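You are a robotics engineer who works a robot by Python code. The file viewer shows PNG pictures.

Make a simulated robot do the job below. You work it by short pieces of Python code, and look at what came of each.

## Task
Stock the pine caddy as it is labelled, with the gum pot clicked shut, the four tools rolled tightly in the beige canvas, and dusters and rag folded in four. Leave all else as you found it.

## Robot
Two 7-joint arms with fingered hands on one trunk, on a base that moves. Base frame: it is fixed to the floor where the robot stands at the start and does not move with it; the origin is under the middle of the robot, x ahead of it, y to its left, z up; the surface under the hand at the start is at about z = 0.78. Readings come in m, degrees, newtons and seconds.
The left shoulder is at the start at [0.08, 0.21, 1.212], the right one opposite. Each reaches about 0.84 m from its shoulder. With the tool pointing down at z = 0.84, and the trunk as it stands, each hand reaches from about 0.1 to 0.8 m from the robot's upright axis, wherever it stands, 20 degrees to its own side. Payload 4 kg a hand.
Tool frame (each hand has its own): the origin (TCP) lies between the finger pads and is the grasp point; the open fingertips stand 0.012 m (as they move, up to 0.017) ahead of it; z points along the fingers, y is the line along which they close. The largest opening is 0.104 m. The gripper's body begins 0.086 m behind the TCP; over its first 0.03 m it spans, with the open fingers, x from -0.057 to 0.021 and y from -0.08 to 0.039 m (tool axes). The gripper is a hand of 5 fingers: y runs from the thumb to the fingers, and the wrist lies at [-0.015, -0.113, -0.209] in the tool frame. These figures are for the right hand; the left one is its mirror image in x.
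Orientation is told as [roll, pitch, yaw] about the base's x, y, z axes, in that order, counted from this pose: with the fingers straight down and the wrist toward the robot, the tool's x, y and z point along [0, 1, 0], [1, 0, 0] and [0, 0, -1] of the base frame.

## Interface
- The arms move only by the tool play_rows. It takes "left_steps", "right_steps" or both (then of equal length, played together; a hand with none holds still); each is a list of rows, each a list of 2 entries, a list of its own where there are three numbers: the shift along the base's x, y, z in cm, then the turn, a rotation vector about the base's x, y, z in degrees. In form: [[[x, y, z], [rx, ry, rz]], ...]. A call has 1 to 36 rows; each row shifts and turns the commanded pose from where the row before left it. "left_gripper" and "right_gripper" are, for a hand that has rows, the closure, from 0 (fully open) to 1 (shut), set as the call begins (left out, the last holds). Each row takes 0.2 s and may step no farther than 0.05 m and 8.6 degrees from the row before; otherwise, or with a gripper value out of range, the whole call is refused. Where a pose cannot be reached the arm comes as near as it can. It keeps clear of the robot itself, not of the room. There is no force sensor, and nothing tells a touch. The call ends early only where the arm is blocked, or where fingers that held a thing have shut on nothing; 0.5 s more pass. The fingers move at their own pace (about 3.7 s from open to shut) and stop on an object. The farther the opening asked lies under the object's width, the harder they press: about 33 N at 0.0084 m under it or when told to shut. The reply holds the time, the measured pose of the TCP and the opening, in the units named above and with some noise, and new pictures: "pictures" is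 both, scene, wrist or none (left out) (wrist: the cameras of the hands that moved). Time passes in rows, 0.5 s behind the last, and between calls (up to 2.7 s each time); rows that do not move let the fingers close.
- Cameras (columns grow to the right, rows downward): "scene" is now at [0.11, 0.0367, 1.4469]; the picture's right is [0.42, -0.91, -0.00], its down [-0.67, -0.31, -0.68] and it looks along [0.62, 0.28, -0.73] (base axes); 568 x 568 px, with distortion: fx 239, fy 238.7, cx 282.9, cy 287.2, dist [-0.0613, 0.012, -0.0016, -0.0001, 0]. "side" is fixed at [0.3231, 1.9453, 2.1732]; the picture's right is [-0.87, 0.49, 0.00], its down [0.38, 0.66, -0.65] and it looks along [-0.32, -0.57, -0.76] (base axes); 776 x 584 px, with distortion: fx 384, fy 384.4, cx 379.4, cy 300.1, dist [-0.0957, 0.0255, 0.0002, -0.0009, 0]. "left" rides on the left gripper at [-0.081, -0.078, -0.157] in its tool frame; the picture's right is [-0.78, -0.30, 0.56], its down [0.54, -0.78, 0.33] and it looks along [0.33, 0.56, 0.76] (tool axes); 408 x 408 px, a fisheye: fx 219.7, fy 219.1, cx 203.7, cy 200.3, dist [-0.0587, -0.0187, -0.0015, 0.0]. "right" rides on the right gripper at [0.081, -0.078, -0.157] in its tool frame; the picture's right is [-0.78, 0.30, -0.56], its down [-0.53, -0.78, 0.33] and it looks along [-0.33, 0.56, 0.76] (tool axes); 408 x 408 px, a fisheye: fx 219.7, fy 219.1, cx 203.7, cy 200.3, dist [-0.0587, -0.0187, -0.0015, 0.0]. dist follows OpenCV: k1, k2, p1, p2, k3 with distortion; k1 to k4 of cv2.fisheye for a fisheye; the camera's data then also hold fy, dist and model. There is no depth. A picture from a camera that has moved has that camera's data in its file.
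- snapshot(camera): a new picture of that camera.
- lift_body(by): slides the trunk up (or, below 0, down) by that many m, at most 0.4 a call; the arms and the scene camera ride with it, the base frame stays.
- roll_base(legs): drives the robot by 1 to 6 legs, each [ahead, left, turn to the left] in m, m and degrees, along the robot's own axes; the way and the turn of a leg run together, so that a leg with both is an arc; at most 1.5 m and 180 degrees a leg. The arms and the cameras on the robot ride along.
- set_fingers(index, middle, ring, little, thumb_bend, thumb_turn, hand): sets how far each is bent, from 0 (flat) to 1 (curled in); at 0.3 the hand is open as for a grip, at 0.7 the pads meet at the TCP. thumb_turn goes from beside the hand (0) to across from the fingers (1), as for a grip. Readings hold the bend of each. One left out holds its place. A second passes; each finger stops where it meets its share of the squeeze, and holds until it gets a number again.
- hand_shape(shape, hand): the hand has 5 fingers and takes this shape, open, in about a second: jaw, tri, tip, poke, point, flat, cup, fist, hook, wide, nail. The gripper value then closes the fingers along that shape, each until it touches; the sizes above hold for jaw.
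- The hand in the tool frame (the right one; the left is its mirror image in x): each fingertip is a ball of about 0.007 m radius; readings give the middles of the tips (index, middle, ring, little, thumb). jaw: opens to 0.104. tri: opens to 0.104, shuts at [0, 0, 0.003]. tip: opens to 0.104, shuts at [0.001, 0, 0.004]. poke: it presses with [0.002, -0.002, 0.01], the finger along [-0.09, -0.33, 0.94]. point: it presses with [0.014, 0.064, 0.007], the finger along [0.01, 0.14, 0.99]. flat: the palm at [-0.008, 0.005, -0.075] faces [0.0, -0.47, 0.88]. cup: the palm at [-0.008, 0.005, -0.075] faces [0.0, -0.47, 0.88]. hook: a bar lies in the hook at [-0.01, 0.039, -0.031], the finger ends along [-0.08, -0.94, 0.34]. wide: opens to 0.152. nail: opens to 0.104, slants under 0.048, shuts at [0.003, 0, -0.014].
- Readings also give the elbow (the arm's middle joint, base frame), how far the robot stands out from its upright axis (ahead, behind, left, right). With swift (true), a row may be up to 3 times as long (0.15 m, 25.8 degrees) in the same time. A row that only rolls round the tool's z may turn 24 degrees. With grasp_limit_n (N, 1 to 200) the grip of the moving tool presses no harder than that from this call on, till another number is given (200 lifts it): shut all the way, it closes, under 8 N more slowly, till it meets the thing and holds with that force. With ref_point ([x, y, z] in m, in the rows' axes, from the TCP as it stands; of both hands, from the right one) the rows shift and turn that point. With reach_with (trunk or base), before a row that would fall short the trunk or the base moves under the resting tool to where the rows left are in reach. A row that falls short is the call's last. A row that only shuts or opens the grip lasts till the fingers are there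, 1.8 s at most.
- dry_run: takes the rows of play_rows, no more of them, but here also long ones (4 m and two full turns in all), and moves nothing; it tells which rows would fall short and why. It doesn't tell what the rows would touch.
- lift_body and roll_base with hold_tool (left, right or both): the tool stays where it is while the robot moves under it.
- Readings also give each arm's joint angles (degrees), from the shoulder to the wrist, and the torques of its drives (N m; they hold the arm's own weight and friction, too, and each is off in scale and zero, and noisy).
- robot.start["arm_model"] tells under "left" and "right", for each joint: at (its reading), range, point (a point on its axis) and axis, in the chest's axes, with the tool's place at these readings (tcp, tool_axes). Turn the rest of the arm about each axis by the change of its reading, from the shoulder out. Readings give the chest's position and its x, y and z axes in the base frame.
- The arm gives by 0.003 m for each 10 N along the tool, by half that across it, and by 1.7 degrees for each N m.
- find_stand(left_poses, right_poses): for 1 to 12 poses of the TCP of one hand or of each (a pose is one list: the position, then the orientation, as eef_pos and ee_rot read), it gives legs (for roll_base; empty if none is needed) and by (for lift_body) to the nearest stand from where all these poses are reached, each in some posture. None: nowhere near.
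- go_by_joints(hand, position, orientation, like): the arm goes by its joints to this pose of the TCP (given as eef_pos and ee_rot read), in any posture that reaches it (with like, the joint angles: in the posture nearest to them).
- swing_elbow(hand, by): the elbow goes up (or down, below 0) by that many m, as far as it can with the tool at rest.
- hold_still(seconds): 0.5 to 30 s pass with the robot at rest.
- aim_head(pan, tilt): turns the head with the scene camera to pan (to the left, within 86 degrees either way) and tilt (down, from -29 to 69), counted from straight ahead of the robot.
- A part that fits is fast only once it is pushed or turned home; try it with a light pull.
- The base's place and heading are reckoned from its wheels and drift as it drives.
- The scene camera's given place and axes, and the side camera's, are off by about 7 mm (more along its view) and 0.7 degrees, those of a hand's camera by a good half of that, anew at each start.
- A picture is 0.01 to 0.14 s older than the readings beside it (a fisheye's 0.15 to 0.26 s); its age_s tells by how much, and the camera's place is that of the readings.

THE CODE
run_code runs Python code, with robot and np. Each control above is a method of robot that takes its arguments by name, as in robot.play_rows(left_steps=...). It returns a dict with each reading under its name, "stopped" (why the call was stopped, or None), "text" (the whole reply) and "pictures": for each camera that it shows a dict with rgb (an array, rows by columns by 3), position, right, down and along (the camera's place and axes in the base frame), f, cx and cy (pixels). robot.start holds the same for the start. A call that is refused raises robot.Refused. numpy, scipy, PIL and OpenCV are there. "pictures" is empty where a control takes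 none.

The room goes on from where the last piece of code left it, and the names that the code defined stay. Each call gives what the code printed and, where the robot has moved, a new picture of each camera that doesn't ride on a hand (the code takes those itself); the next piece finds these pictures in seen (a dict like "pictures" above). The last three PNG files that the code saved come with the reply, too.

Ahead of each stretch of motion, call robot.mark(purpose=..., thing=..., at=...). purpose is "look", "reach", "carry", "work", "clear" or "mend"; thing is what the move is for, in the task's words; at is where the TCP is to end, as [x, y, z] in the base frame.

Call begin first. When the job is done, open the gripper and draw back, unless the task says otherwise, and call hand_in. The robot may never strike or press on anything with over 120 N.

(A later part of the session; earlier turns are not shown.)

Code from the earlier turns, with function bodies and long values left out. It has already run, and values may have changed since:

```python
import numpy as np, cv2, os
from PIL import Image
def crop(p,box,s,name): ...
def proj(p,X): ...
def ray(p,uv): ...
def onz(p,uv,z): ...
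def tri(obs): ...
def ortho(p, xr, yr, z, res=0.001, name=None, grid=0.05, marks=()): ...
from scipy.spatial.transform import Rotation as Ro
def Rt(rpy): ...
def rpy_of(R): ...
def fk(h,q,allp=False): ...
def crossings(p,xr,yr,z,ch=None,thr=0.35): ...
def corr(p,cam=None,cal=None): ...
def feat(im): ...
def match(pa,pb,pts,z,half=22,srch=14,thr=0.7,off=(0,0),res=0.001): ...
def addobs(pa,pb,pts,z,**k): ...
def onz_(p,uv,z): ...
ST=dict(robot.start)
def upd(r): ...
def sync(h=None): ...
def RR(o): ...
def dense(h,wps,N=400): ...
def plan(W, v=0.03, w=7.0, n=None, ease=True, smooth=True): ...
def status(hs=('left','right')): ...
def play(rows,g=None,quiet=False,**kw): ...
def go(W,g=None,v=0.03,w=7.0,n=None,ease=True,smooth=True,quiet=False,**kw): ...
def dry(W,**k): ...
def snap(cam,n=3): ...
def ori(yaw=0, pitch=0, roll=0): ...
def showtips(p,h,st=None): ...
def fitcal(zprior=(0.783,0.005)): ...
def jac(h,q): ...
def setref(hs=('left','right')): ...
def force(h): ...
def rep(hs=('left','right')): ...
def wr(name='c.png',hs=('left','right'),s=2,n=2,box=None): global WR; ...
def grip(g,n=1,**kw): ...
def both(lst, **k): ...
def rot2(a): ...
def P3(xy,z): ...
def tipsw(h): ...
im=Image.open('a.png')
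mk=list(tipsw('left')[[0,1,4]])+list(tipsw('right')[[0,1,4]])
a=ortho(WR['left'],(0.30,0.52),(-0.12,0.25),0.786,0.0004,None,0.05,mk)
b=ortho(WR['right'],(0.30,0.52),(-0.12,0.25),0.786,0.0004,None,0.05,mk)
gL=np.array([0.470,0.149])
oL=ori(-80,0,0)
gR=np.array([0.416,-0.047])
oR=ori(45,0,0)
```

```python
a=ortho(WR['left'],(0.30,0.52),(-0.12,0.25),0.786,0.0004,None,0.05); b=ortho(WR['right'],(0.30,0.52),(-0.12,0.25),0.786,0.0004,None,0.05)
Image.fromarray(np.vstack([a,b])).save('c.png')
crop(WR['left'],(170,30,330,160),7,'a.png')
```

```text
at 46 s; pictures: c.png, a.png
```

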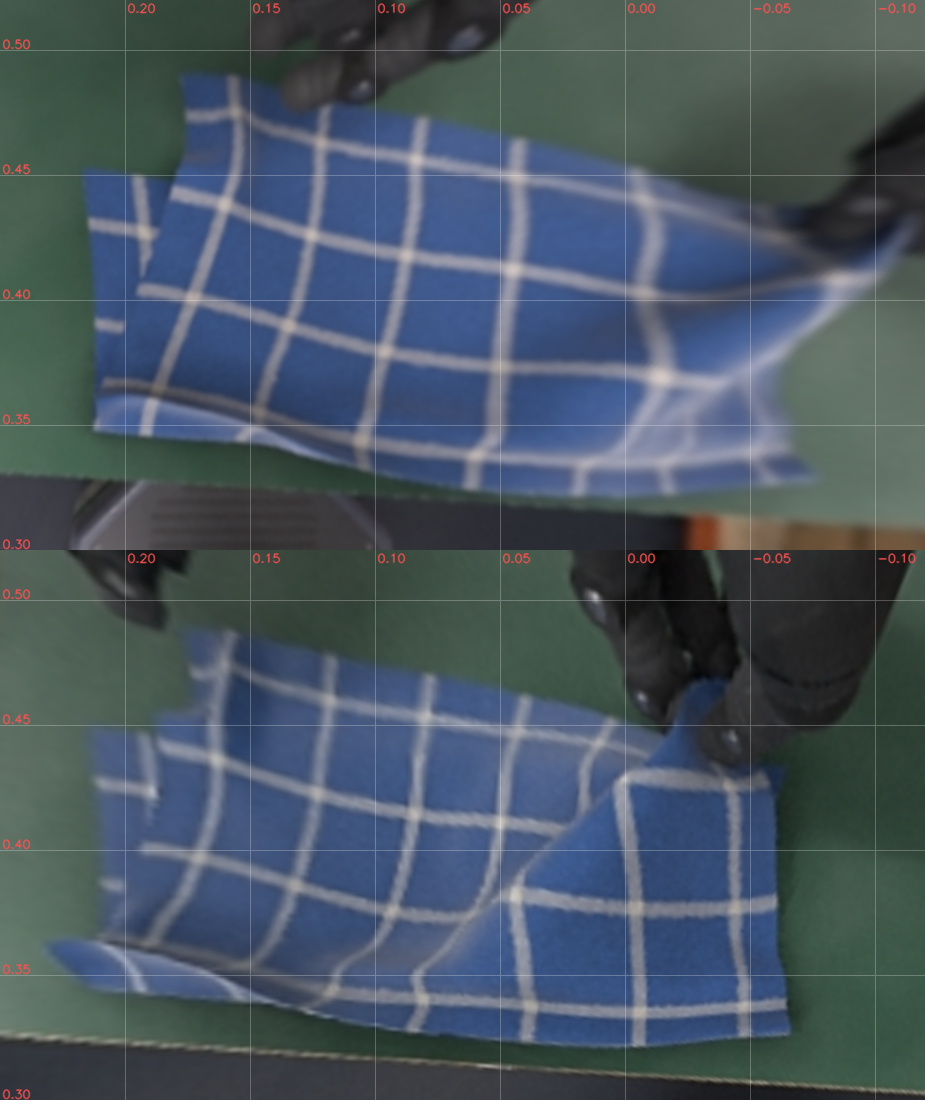

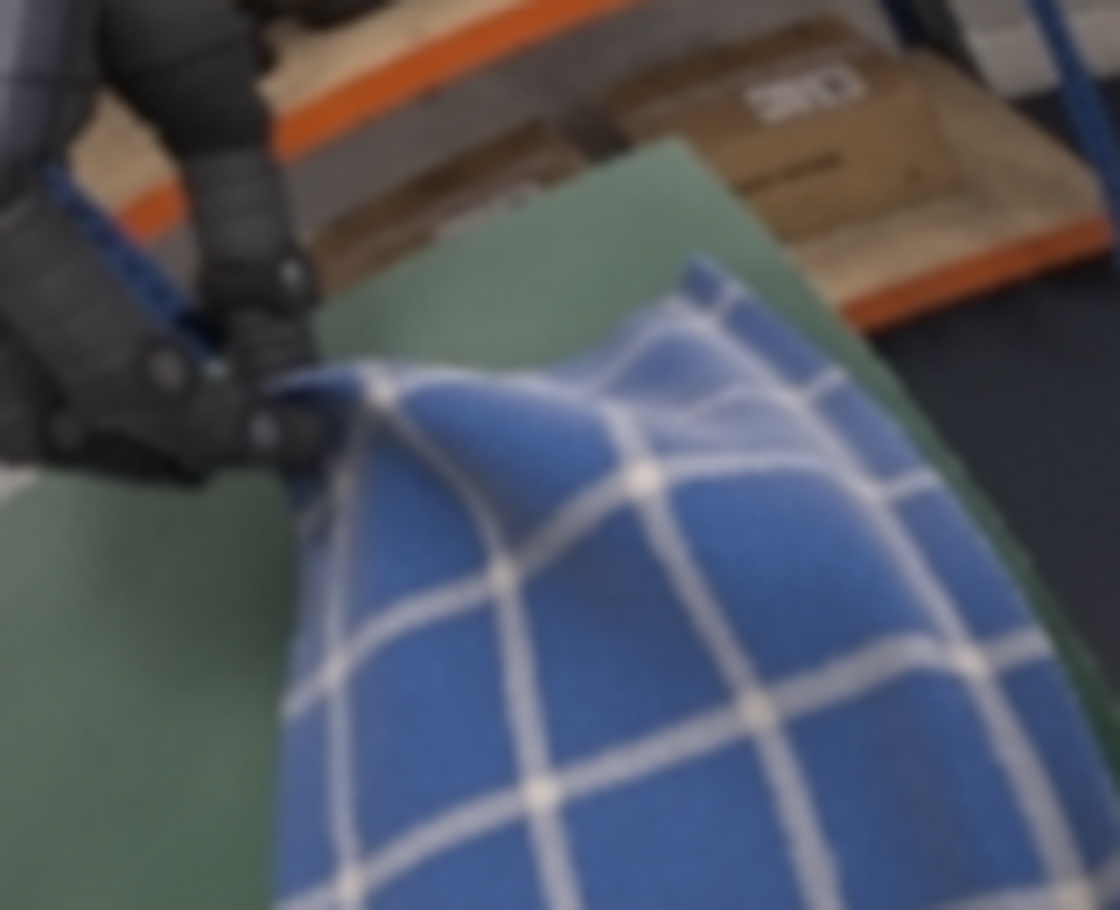

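```python
gL=np.array([0.465,0.136]); oL=ori(-92,2,0)
go({'left':[(P3(gL,0.818),oL),(P3(gL,0.80),oL)]},g={'left':0.55},n=10); setref()
go({'left':[(P3(gL,0.790),oL)]},v=0.005,quiet=True); rep(['left'])
wr('a.png')
grip({'left':1},1); rep()
wr('b.png')
go({'left':[(P3(gL,0.825),oL)]},v=0.012,quiet=True); rep()
wr()
```

```text
left pos [0.4633, 0.1359, 0.8004] rot [0.1, -2.2, -92.0] gap 0.0461 err mm [-1.7 -0.1  0.4] q [-21.8, 31.2, 44.4, 74.8, 17.0, -110.2, -103.5] tq [0.0, 9.76, -1.03, 4.99, 0.83, -0.15, -0.03]
l cmd z 0.7900 err [-1.2 -0.2  3.2] F [-0.2  0.5  4.7] gap 0.0461 tipz [  3.5   4.    0.  -11.6   3.4] tipy [ 30.5  30.5  30.6  33.1 -30.9]
l cmd z 0.7900 err [-0.9 -0.1  2.8] F [-0.5  0.8  4.6] gap 0.0 tipz [  4.1   4.3   0.5 -12.6   2.6] tipy [ 1.3  0.4 -0.5  1.7 -6.5]
r cmd z 0.8250 err [-2.1 -0.1  0.6] F [ 0.5  0.5 -1.4] gap 0.0065 tipz [  2.9   3.7   1.1 -11.8  -1.2] tipy [15.9 11.3 10.8 12.   5.8]
l cmd z 0.8250 err [-1.1 -0.8  0.7] F [ 0.   0.1 -0.1] gap 0.0 tipz [  3.8   4.2   0.5 -12.6   3.6] tipy [-2.7  1.3 -0.5  1.7 -5.3]
r cmd z 0.8250 err [-1.7 -0.3  1. ] F [-0.1 -0.   0. ] gap 0.0065 tipz [  2.9   3.7   1.1 -11.8  -1.2] tipy [15.9 11.3 10.8 12.   5.8]
at 53 s; pictures: scene, side, a.png, b.png, c.png
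```

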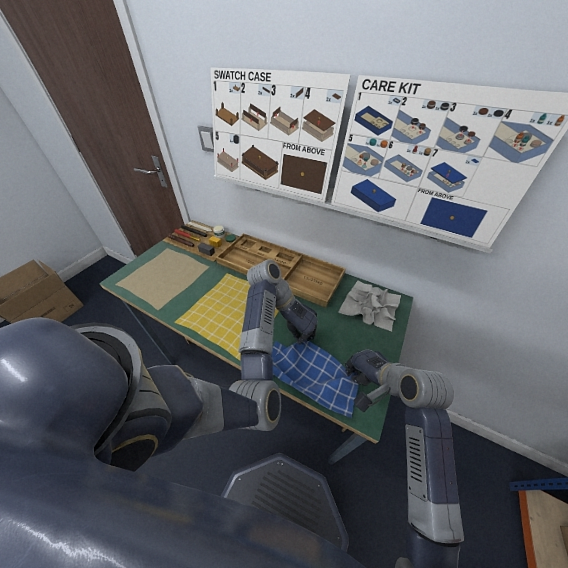

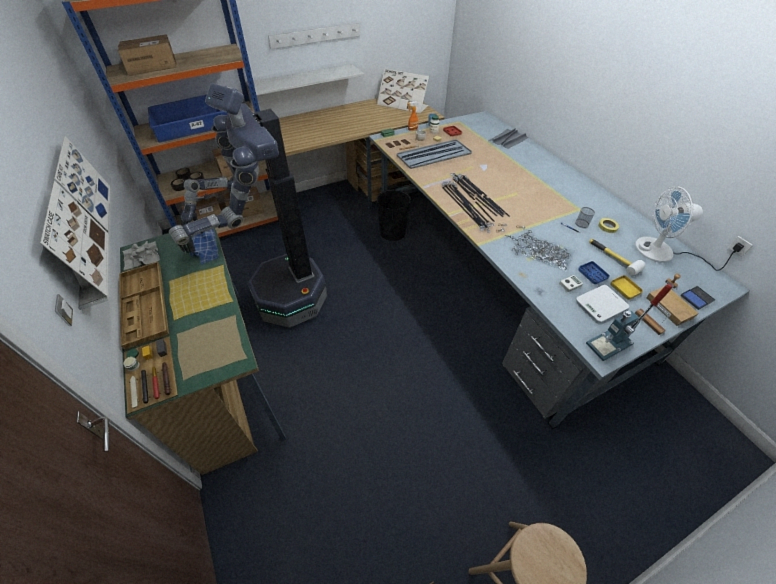

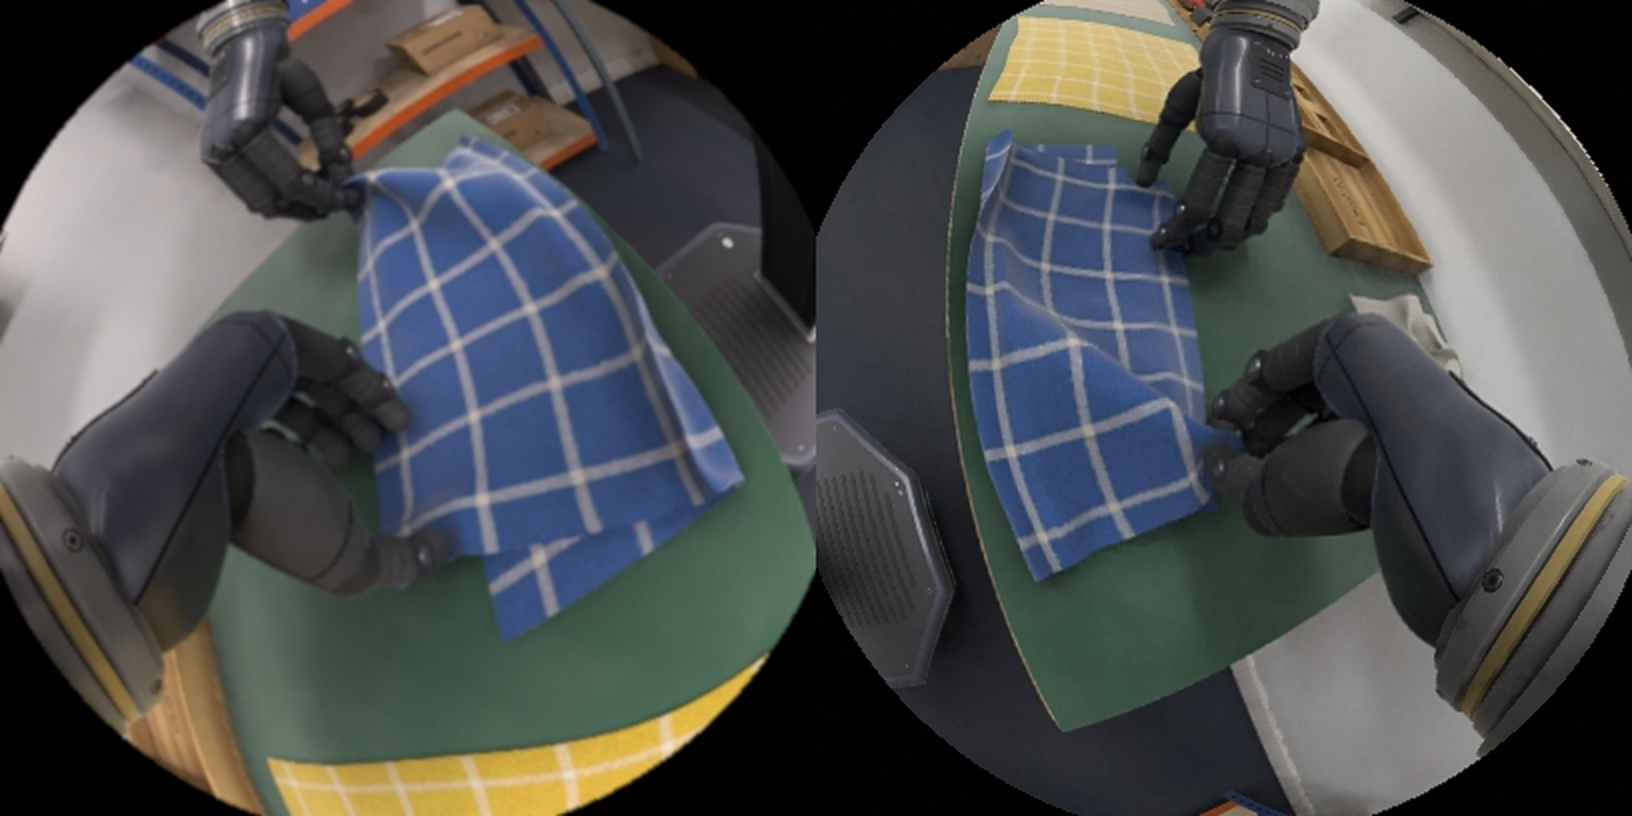

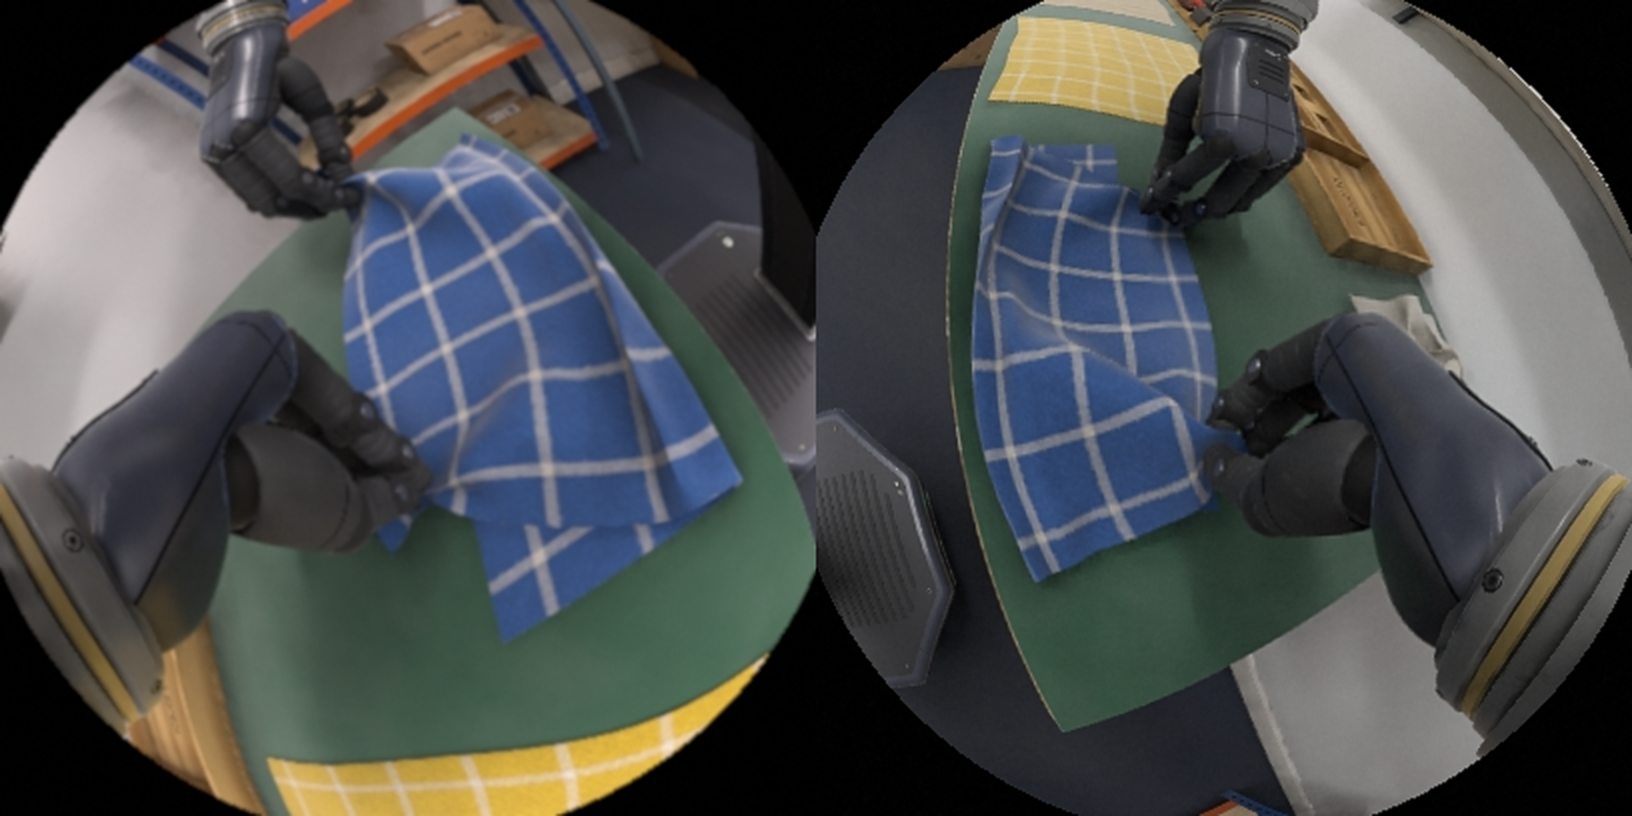

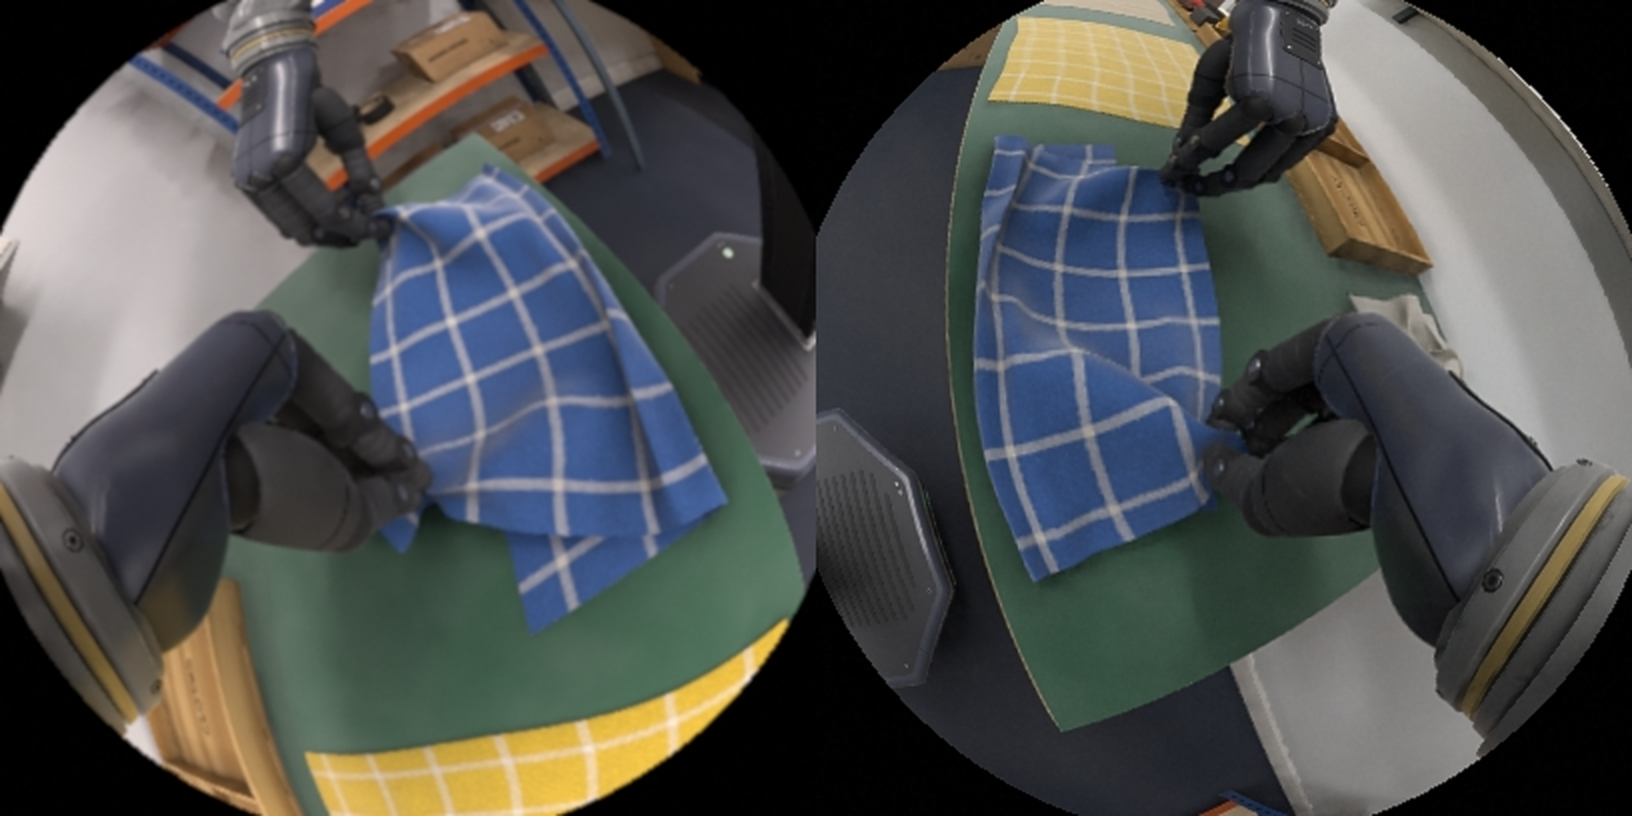

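```python
def pair(c,z,a,d,oL_,oR_):
    # centre c, heading a (deg) of the pair, half spacing d
    e=np.array([-np.sin(np.radians(a)),np.cos(np.radians(a))]); c=np.array(c,float)
    return (P3(c+e*d,z),oL_),(P3(c-e*d,z),oR_)
def W2(lst): return {'left':[l for l,r in lst],'right':[r for l,r in lst]}
W=W2([pair((0.44,0.05),0.90,-10,0.096,ori(-75,8),ori(45,8)),pair((0.49,0.06),0.99,-4.5,0.097,ori(-60,20),ori(45,20)),pair((0.56,0.06),1.05,-4.5,0.097,ori(-55,30),ori(45,30))])
dry(W)
robot.mark(purpose='mend',thing='blue duster',at=[0.56,0.155,1.05])
go(W,v=0.02)
wr()
sd=snap('side',3); crop(sd,(120,150,280,300),6,'a.png')
```

```text
every row is in reach
left fingertips at the last pose, as now bent (base frame): [[0.561, 0.153, 1.047], [0.578, 0.16, 1.047], [0.589, 0.172, 1.05], [0.599, 0.184, 1.062], [0.566, 0.16, 1.045]]
right fingertips at the last pose, as now bent (base frame): [[0.556, -0.021, 1.056], [0.567, -0.037, 1.054], [0.577, -0.049, 1.055], [0.584, -0.065, 1.067], [0.553, -0.032, 1.054]]
left pos [0.567, 0.1564, 1.0504] rot [0.1, -30.2, -55.1] gap 0.0 err mm [-0.6 -0.3  0.4] q [-1.6, 43.6, 28.1, 89.0, 47.1, -102.7, -55.7] tq [-0.43, 11.58, -0.68, 4.61, 0.98, 0.85, -0.02]
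right pos [0.5516, -0.0366, 1.0507] rot [-0.1, -30.0, 45.0] gap 0.0065 err mm [-0.8  0.1  0.7] q [21.8, 36.1, -32.4, 104.0, 46.9, -68.6, -17.1] tq [0.02, 9.57, 2.13, 4.32, 0.25, 1.28, -0.05]
at 61 s; pictures: scene, side, c.png, a.png
```

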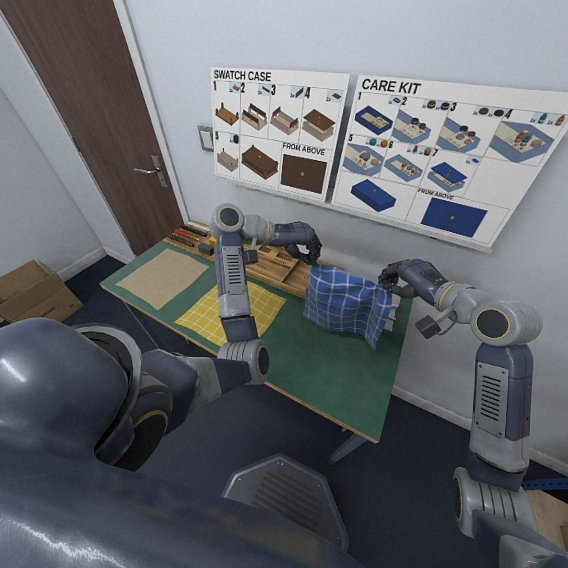

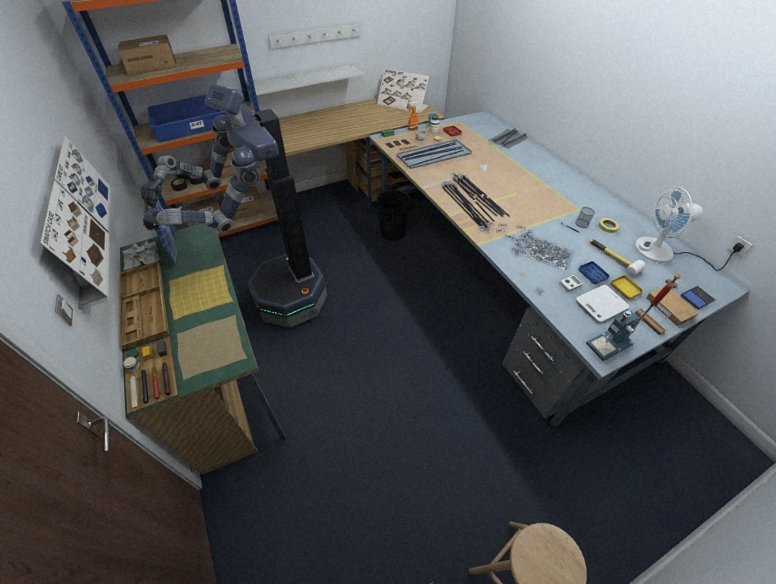

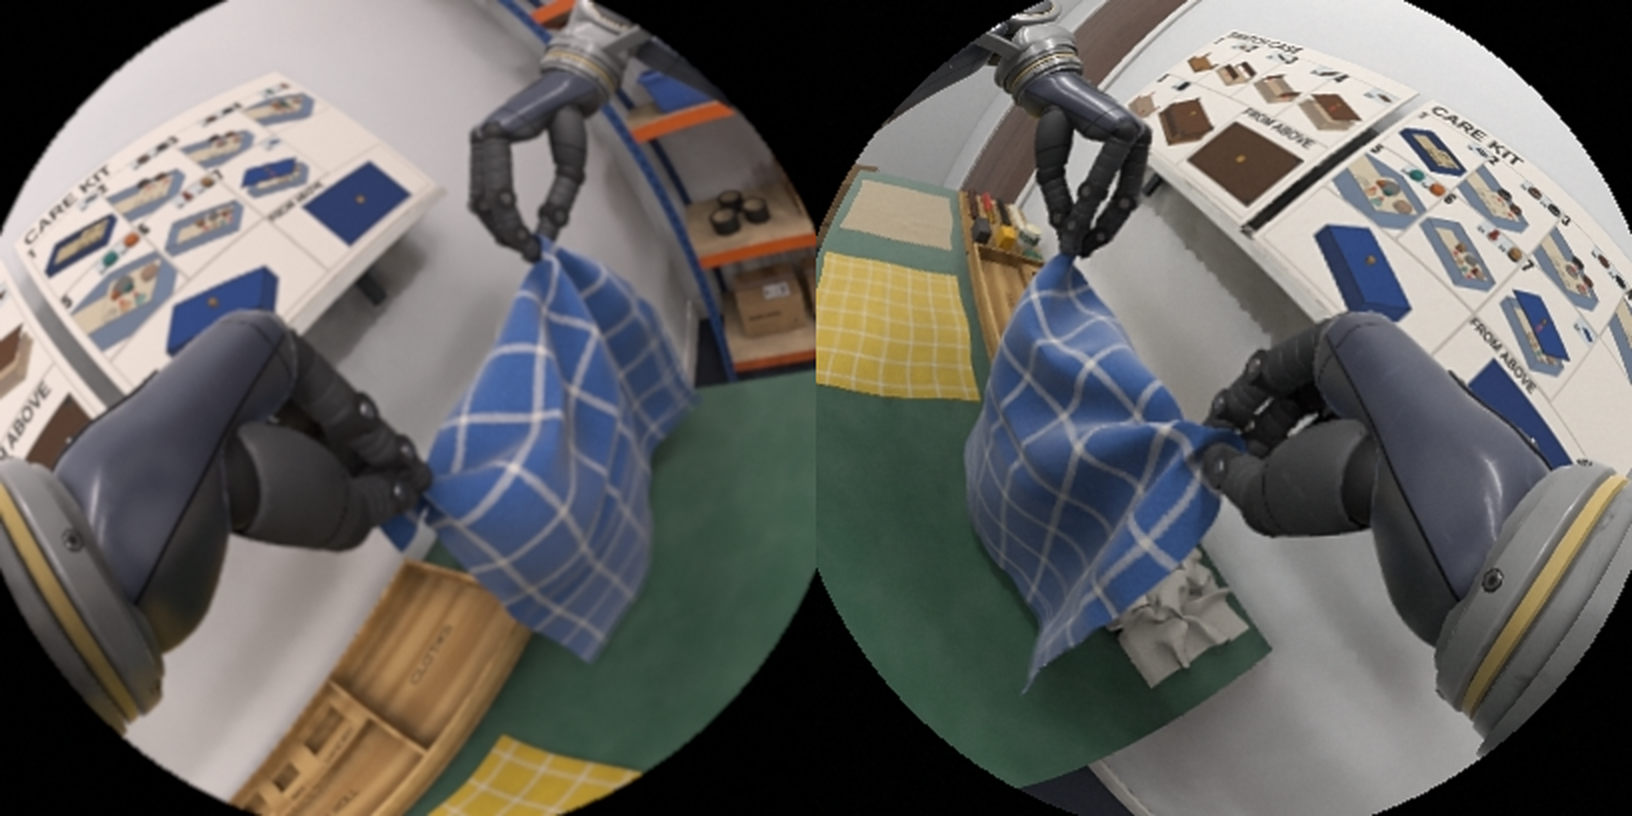

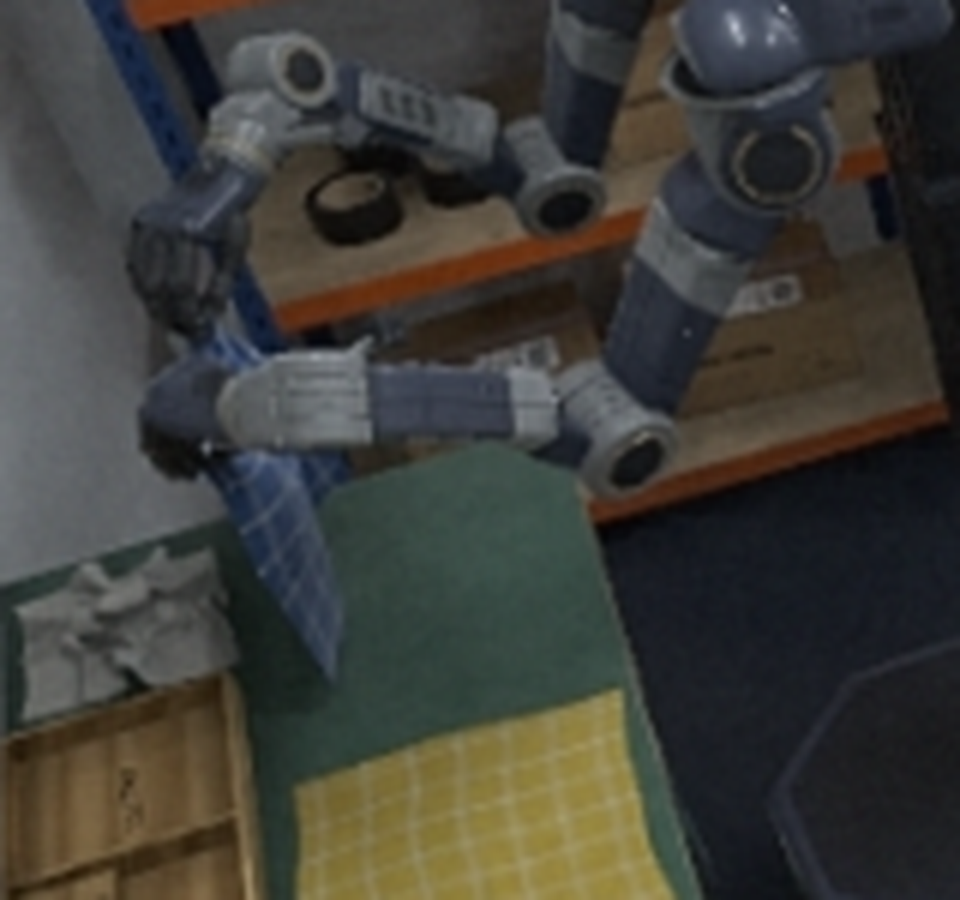

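```python
def tilt(t,R,a=-4.5):
    ax=np.array([-np.sin(np.radians(a)),np.cos(np.radians(a)),0])
    return Ro.from_rotvec(-ax*t,degrees=True).as_matrix()@R
bL=ori(-80,0); bR=ori(50,0)
W=W2([pair((0.605,0.06),1.055,-4.5,0.102,tilt(65,bL),tilt(65,bR))])
dry(W)
go(W,v=0.015); setref()
wr()
sd=snap('side',3); crop(sd,(120,150,280,300),6,'a.png')
```

```text
every row is in reach
left fingertips at the last pose, as now bent (base frame): [[0.612, 0.162, 1.048], [0.622, 0.161, 1.064], [0.625, 0.167, 1.079], [0.62, 0.169, 1.098], [0.615, 0.166, 1.056]]
right fingertips at the last pose, as now bent (base frame): [[0.601, -0.024, 1.057], [0.604, -0.04, 1.068], [0.608, -0.05, 1.08], [0.602, -0.058, 1.098], [0.596, -0.036, 1.057]]
left pos [0.6127, 0.162, 1.0553] rot [64.4, -13.1, -88.2] gap 0.0 err mm [-0.3  0.3  0.3] q [-4.1, 29.7, 22.4, 98.4, 51.8, -76.6, -112.8] tq [-0.21, 10.04, 0.06, 4.85, 1.0, 1.05, 0.07]
right pos [0.5954, -0.0419, 1.0556] rot [-60.0, -31.6, 68.9] gap 0.0065 err mm [-1.6 -0.2  0.6] q [20.0, 20.7, -42.9, 106.8, 8.1, -32.7, -40.6] tq [-0.34, 7.89, 1.62, 5.39, -0.15, 1.27, -0.01]
at 64 s; pictures: scene, side, c.png, a.png
```

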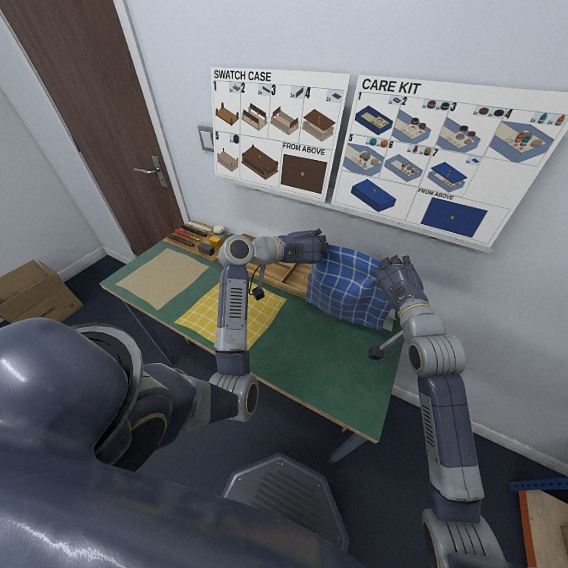

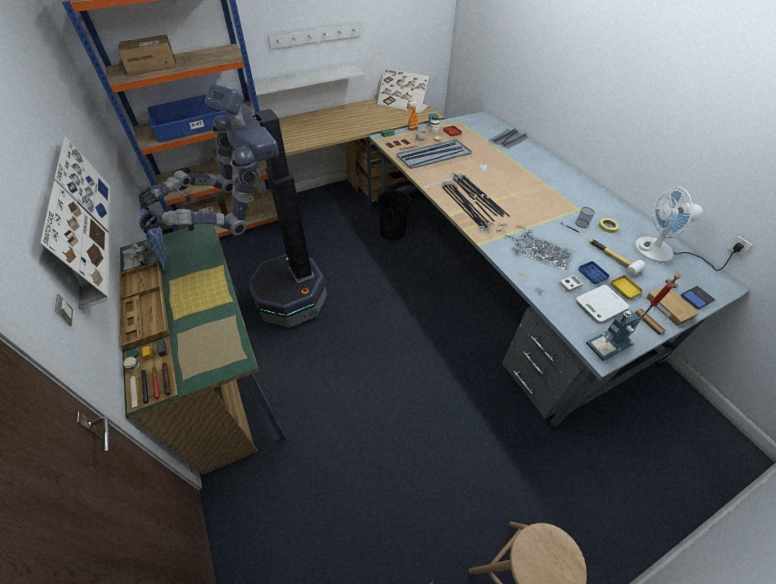

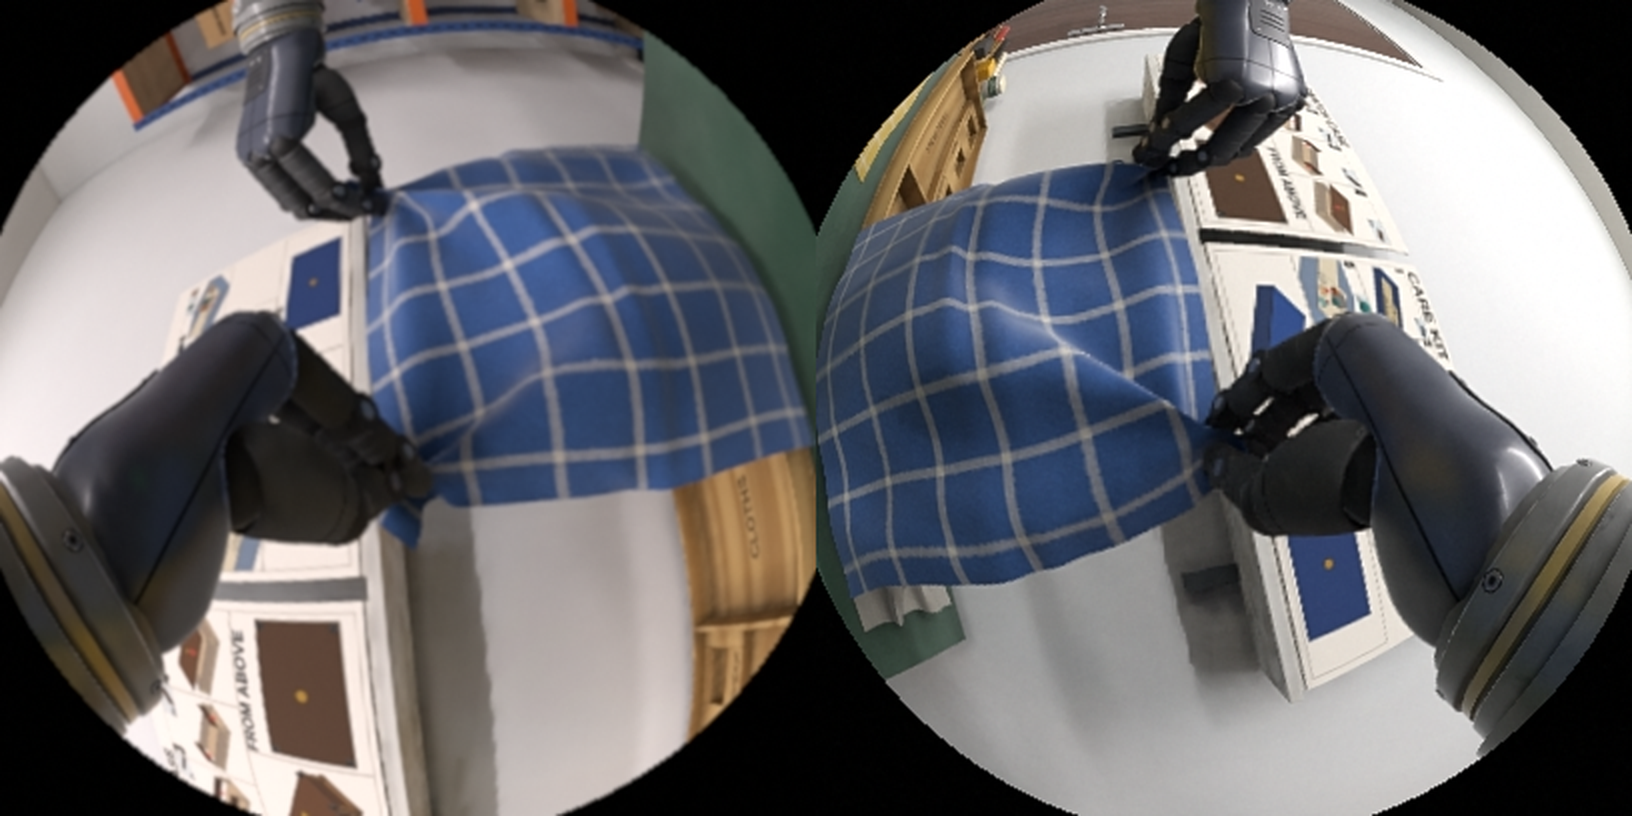

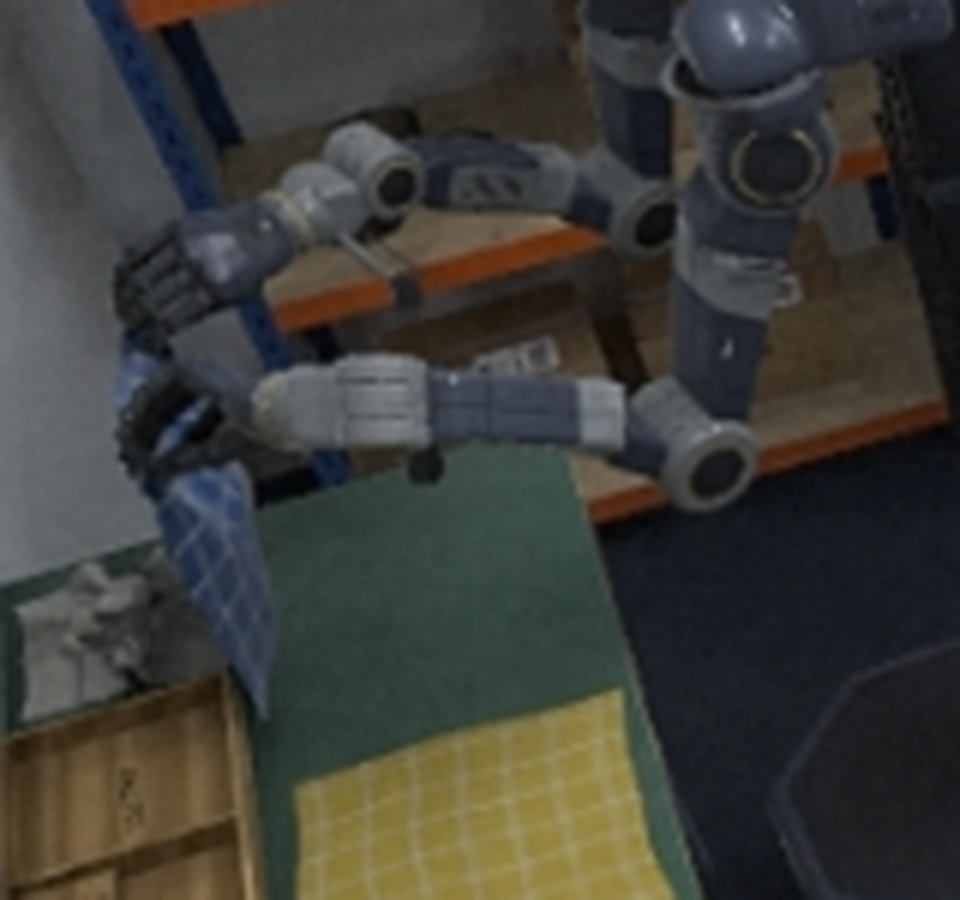

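```python
def pp(x,z,t,y=None,d=0.102,a=-4.5):
    y=0.06+(0.605-x)*np.tan(np.radians(4.5)) if y is None else y
    return pair((x,y),z,a,d,tilt(t,bL),tilt(t,bR))
W=W2([pp(0.575,1.04,65),pp(0.52,1.012,65),pp(0.46,0.965,60),pp(0.415,0.92,55)])
dry(W)
robot.mark(purpose='work',thing='blue duster',at=[0.42,0.18,0.92])
go(W,v=0.015)
wr()
sd=snap('side',4); sc=snap('scene',3)
Image.fromarray(np.hstack([ortho(sd,(0.28,0.70),(-0.15,0.3),0.785,0.0006),ortho(sc,(0.28,0.70),(-0.15,0.3),0.785,0.0006)])).save('a.png')
```

```text
every row is in reach
left fingertips at the last pose, as now bent (base frame): [[0.42, 0.178, 0.914], [0.434, 0.176, 0.927], [0.439, 0.182, 0.942], [0.437, 0.184, 0.962], [0.424, 0.175, 0.923]]
right fingertips at the last pose, as now bent (base frame): [[0.412, -0.009, 0.921], [0.416, -0.026, 0.932], [0.422, -0.035, 0.943], [0.419, -0.044, 0.962], [0.406, -0.021, 0.922]]
left pos [0.4217, 0.1768, 0.9209] rot [54.2, -12.1, -85.9] gap 0.0 err mm [-1.3  0.2  0.9] q [-2.1, -14.8, 25.6, 119.6, 69.5, -71.8, -122.2] tq [-0.09, 2.23, 0.6, 5.9, 0.94, 0.51, 0.07]
right pos [0.4054, -0.0265, 0.9207] rot [-49.3, -28.5, 63.6] gap 0.0065 err mm [-1.6  0.2  0.7] q [8.3, -31.7, -29.5, 120.4, 21.4, -14.8, -79.5] tq [0.63, -0.97, -1.86, 6.85, 0.19, 1.0, -0.04]
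at 69 s; pictures: scene, side, c.png, a.png
```

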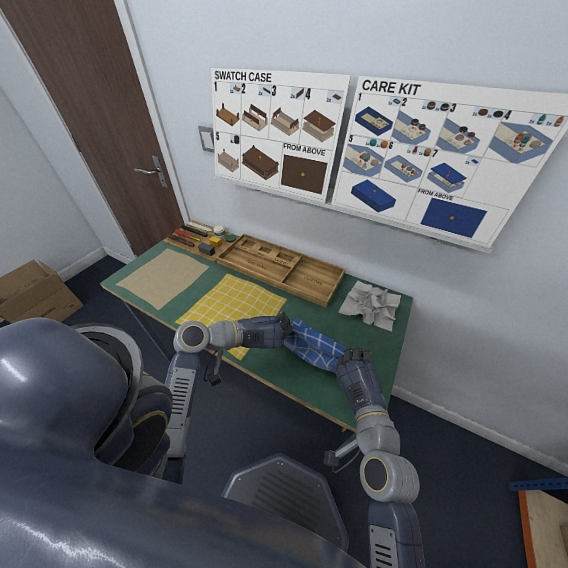

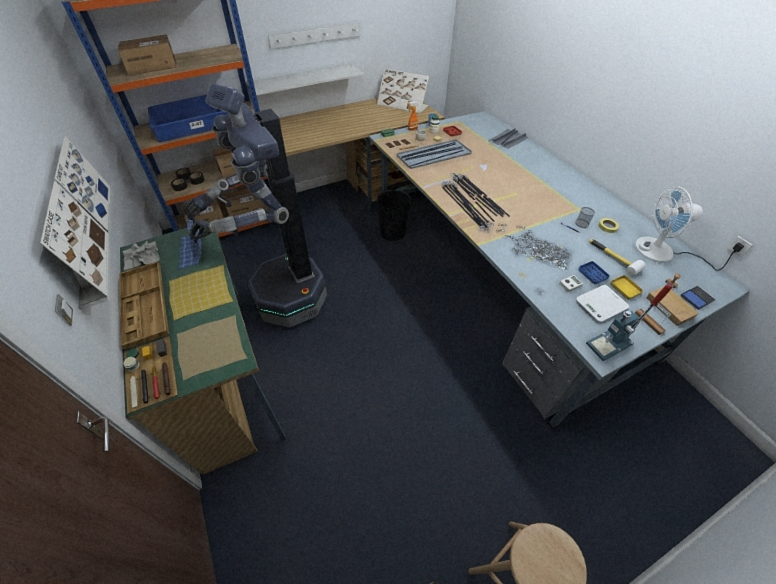

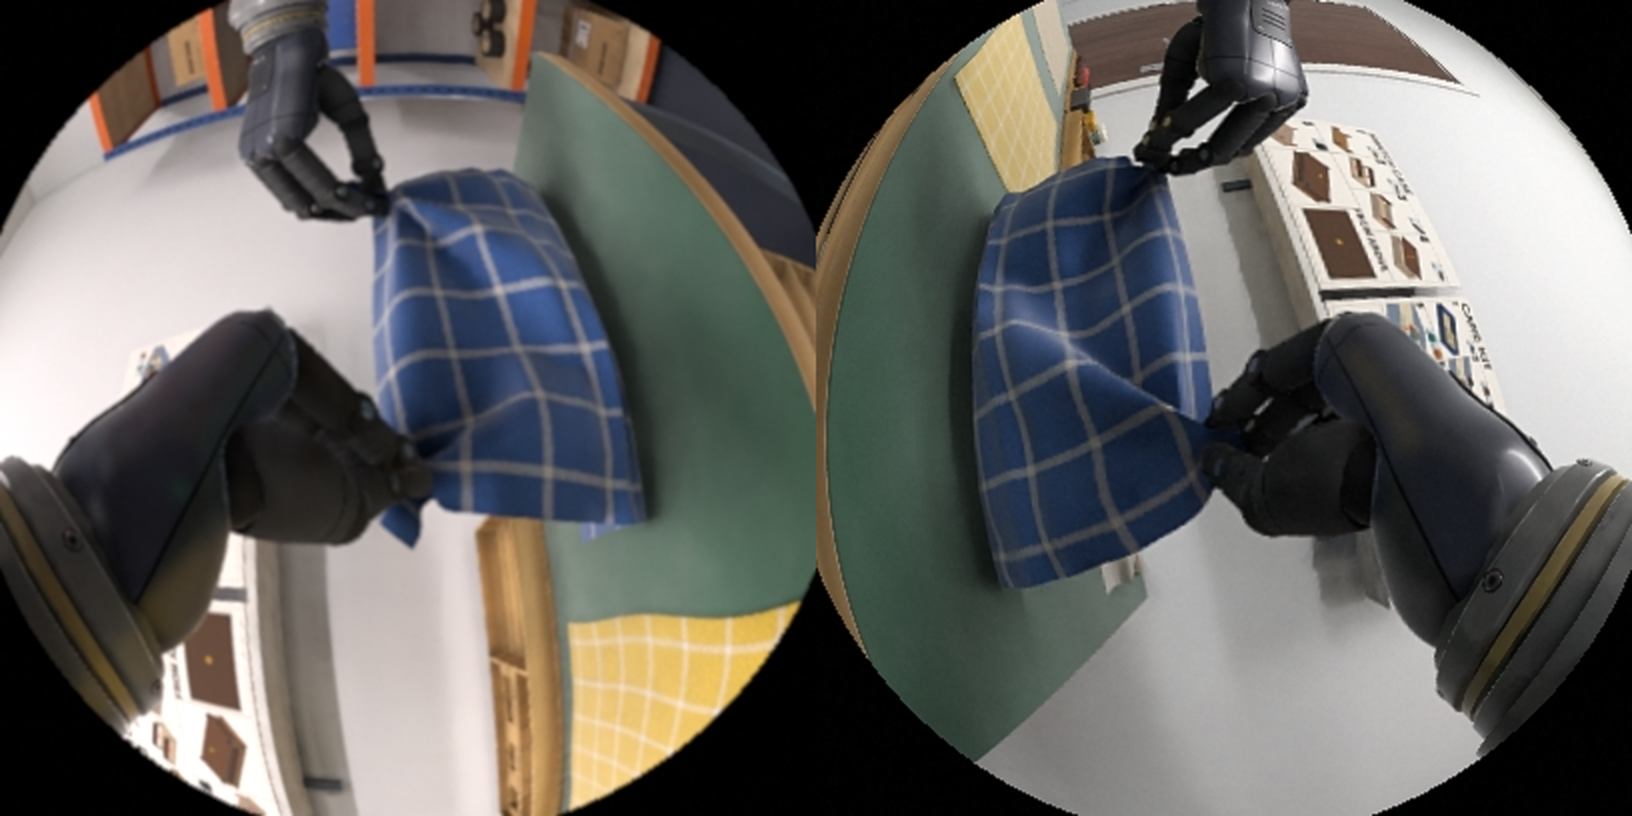

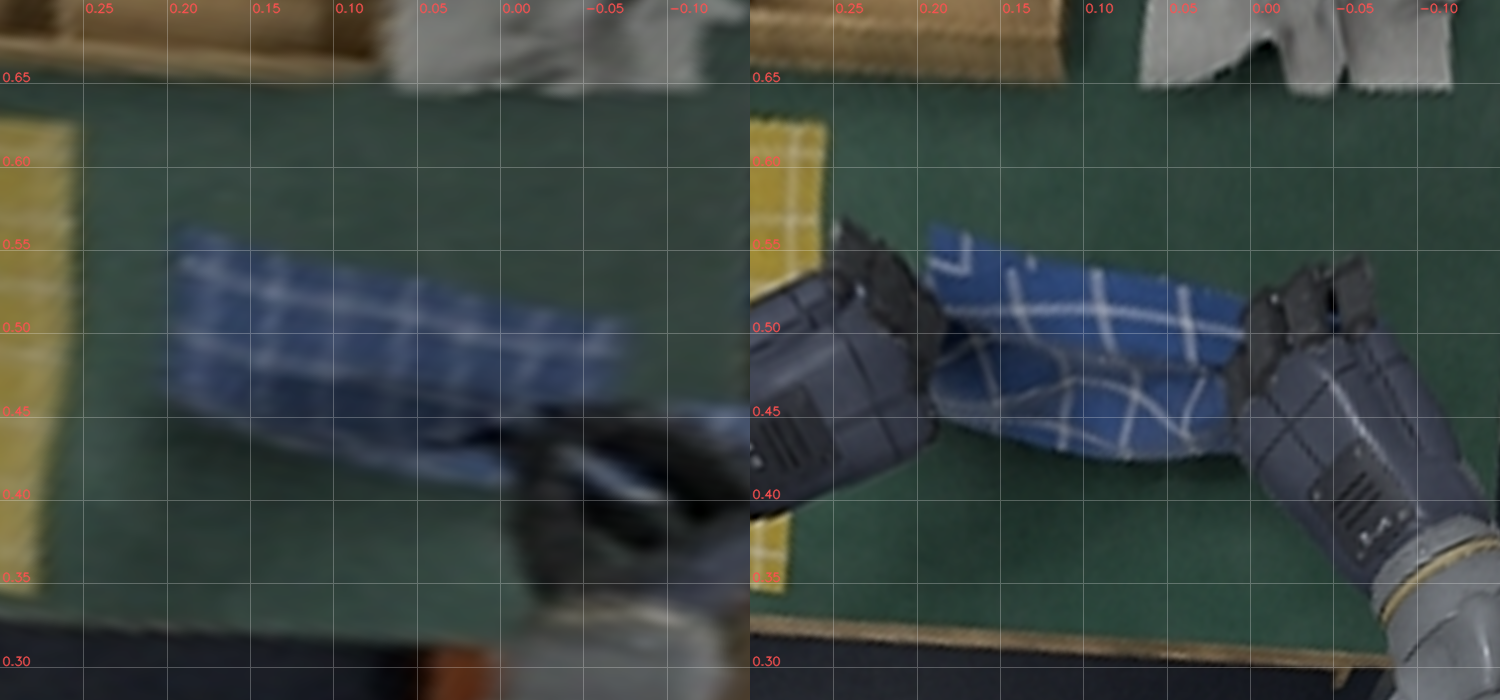

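```python
bL2=ori(-92,0); bR2=ori(45,0)
W=W2([pair((0.435,0.070),0.885,-9,0.101,tilt(40,ori(-85)),tilt(40,ori(48))),pair((0.475,0.062),0.84,-14,0.101,tilt(20,bL2),tilt(20,bR2)),pair((0.513,0.0545),0.803,-16.5,0.101,tilt(5,bL2),tilt(5,bR2))])
dry(W)
robot.mark(purpose='work',thing='blue duster',at=[0.542,0.152,0.80])
go(W,v=0.014)
wr()
sd=snap('side',4); sc=snap('scene',3)
Image.fromarray(np.hstack([ortho(WR['left'],(0.33,0.62),(-0.13,0.25),0.787,0.0005),ortho(WR['right'],(0.33,0.62),(-0.13,0.25),0.787,0.0005)])).save('a.png')
```

```text
every row is in reach
left fingertips at the last pose, as now bent (base frame): [[0.535, 0.154, 0.801], [0.553, 0.148, 0.799], [0.569, 0.15, 0.805], [0.582, 0.148, 0.819], [0.543, 0.149, 0.804]]
right fingertips at the last pose, as now bent (base frame): [[0.489, -0.025, 0.801], [0.499, -0.043, 0.803], [0.51, -0.054, 0.805], [0.521, -0.065, 0.819], [0.485, -0.037, 0.805]]
left pos [0.5404, 0.1514, 0.8039] rot [5.2, -0.2, -91.9] gap 0.0 err mm [-1.3  0.1  0.9] q [-3.3, 38.2, 19.3, 59.4, 25.9, -99.6, -101.8] tq [-0.05, 13.15, -0.24, 5.44, 0.71, -0.03, 0.05]
right pos [0.4827, -0.043, 0.8035] rot [-3.6, -3.5, 45.2] gap 0.0061 err mm [-1.6 -0.7  0.5] q [37.4, 19.5, -64.1, 93.7, 26.3, -61.9, -18.4] tq [-0.52, 6.42, 2.18, 5.68, 0.22, 0.76, -0.06]
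at 72 s; pictures: scene, side, c.png, a.png
```

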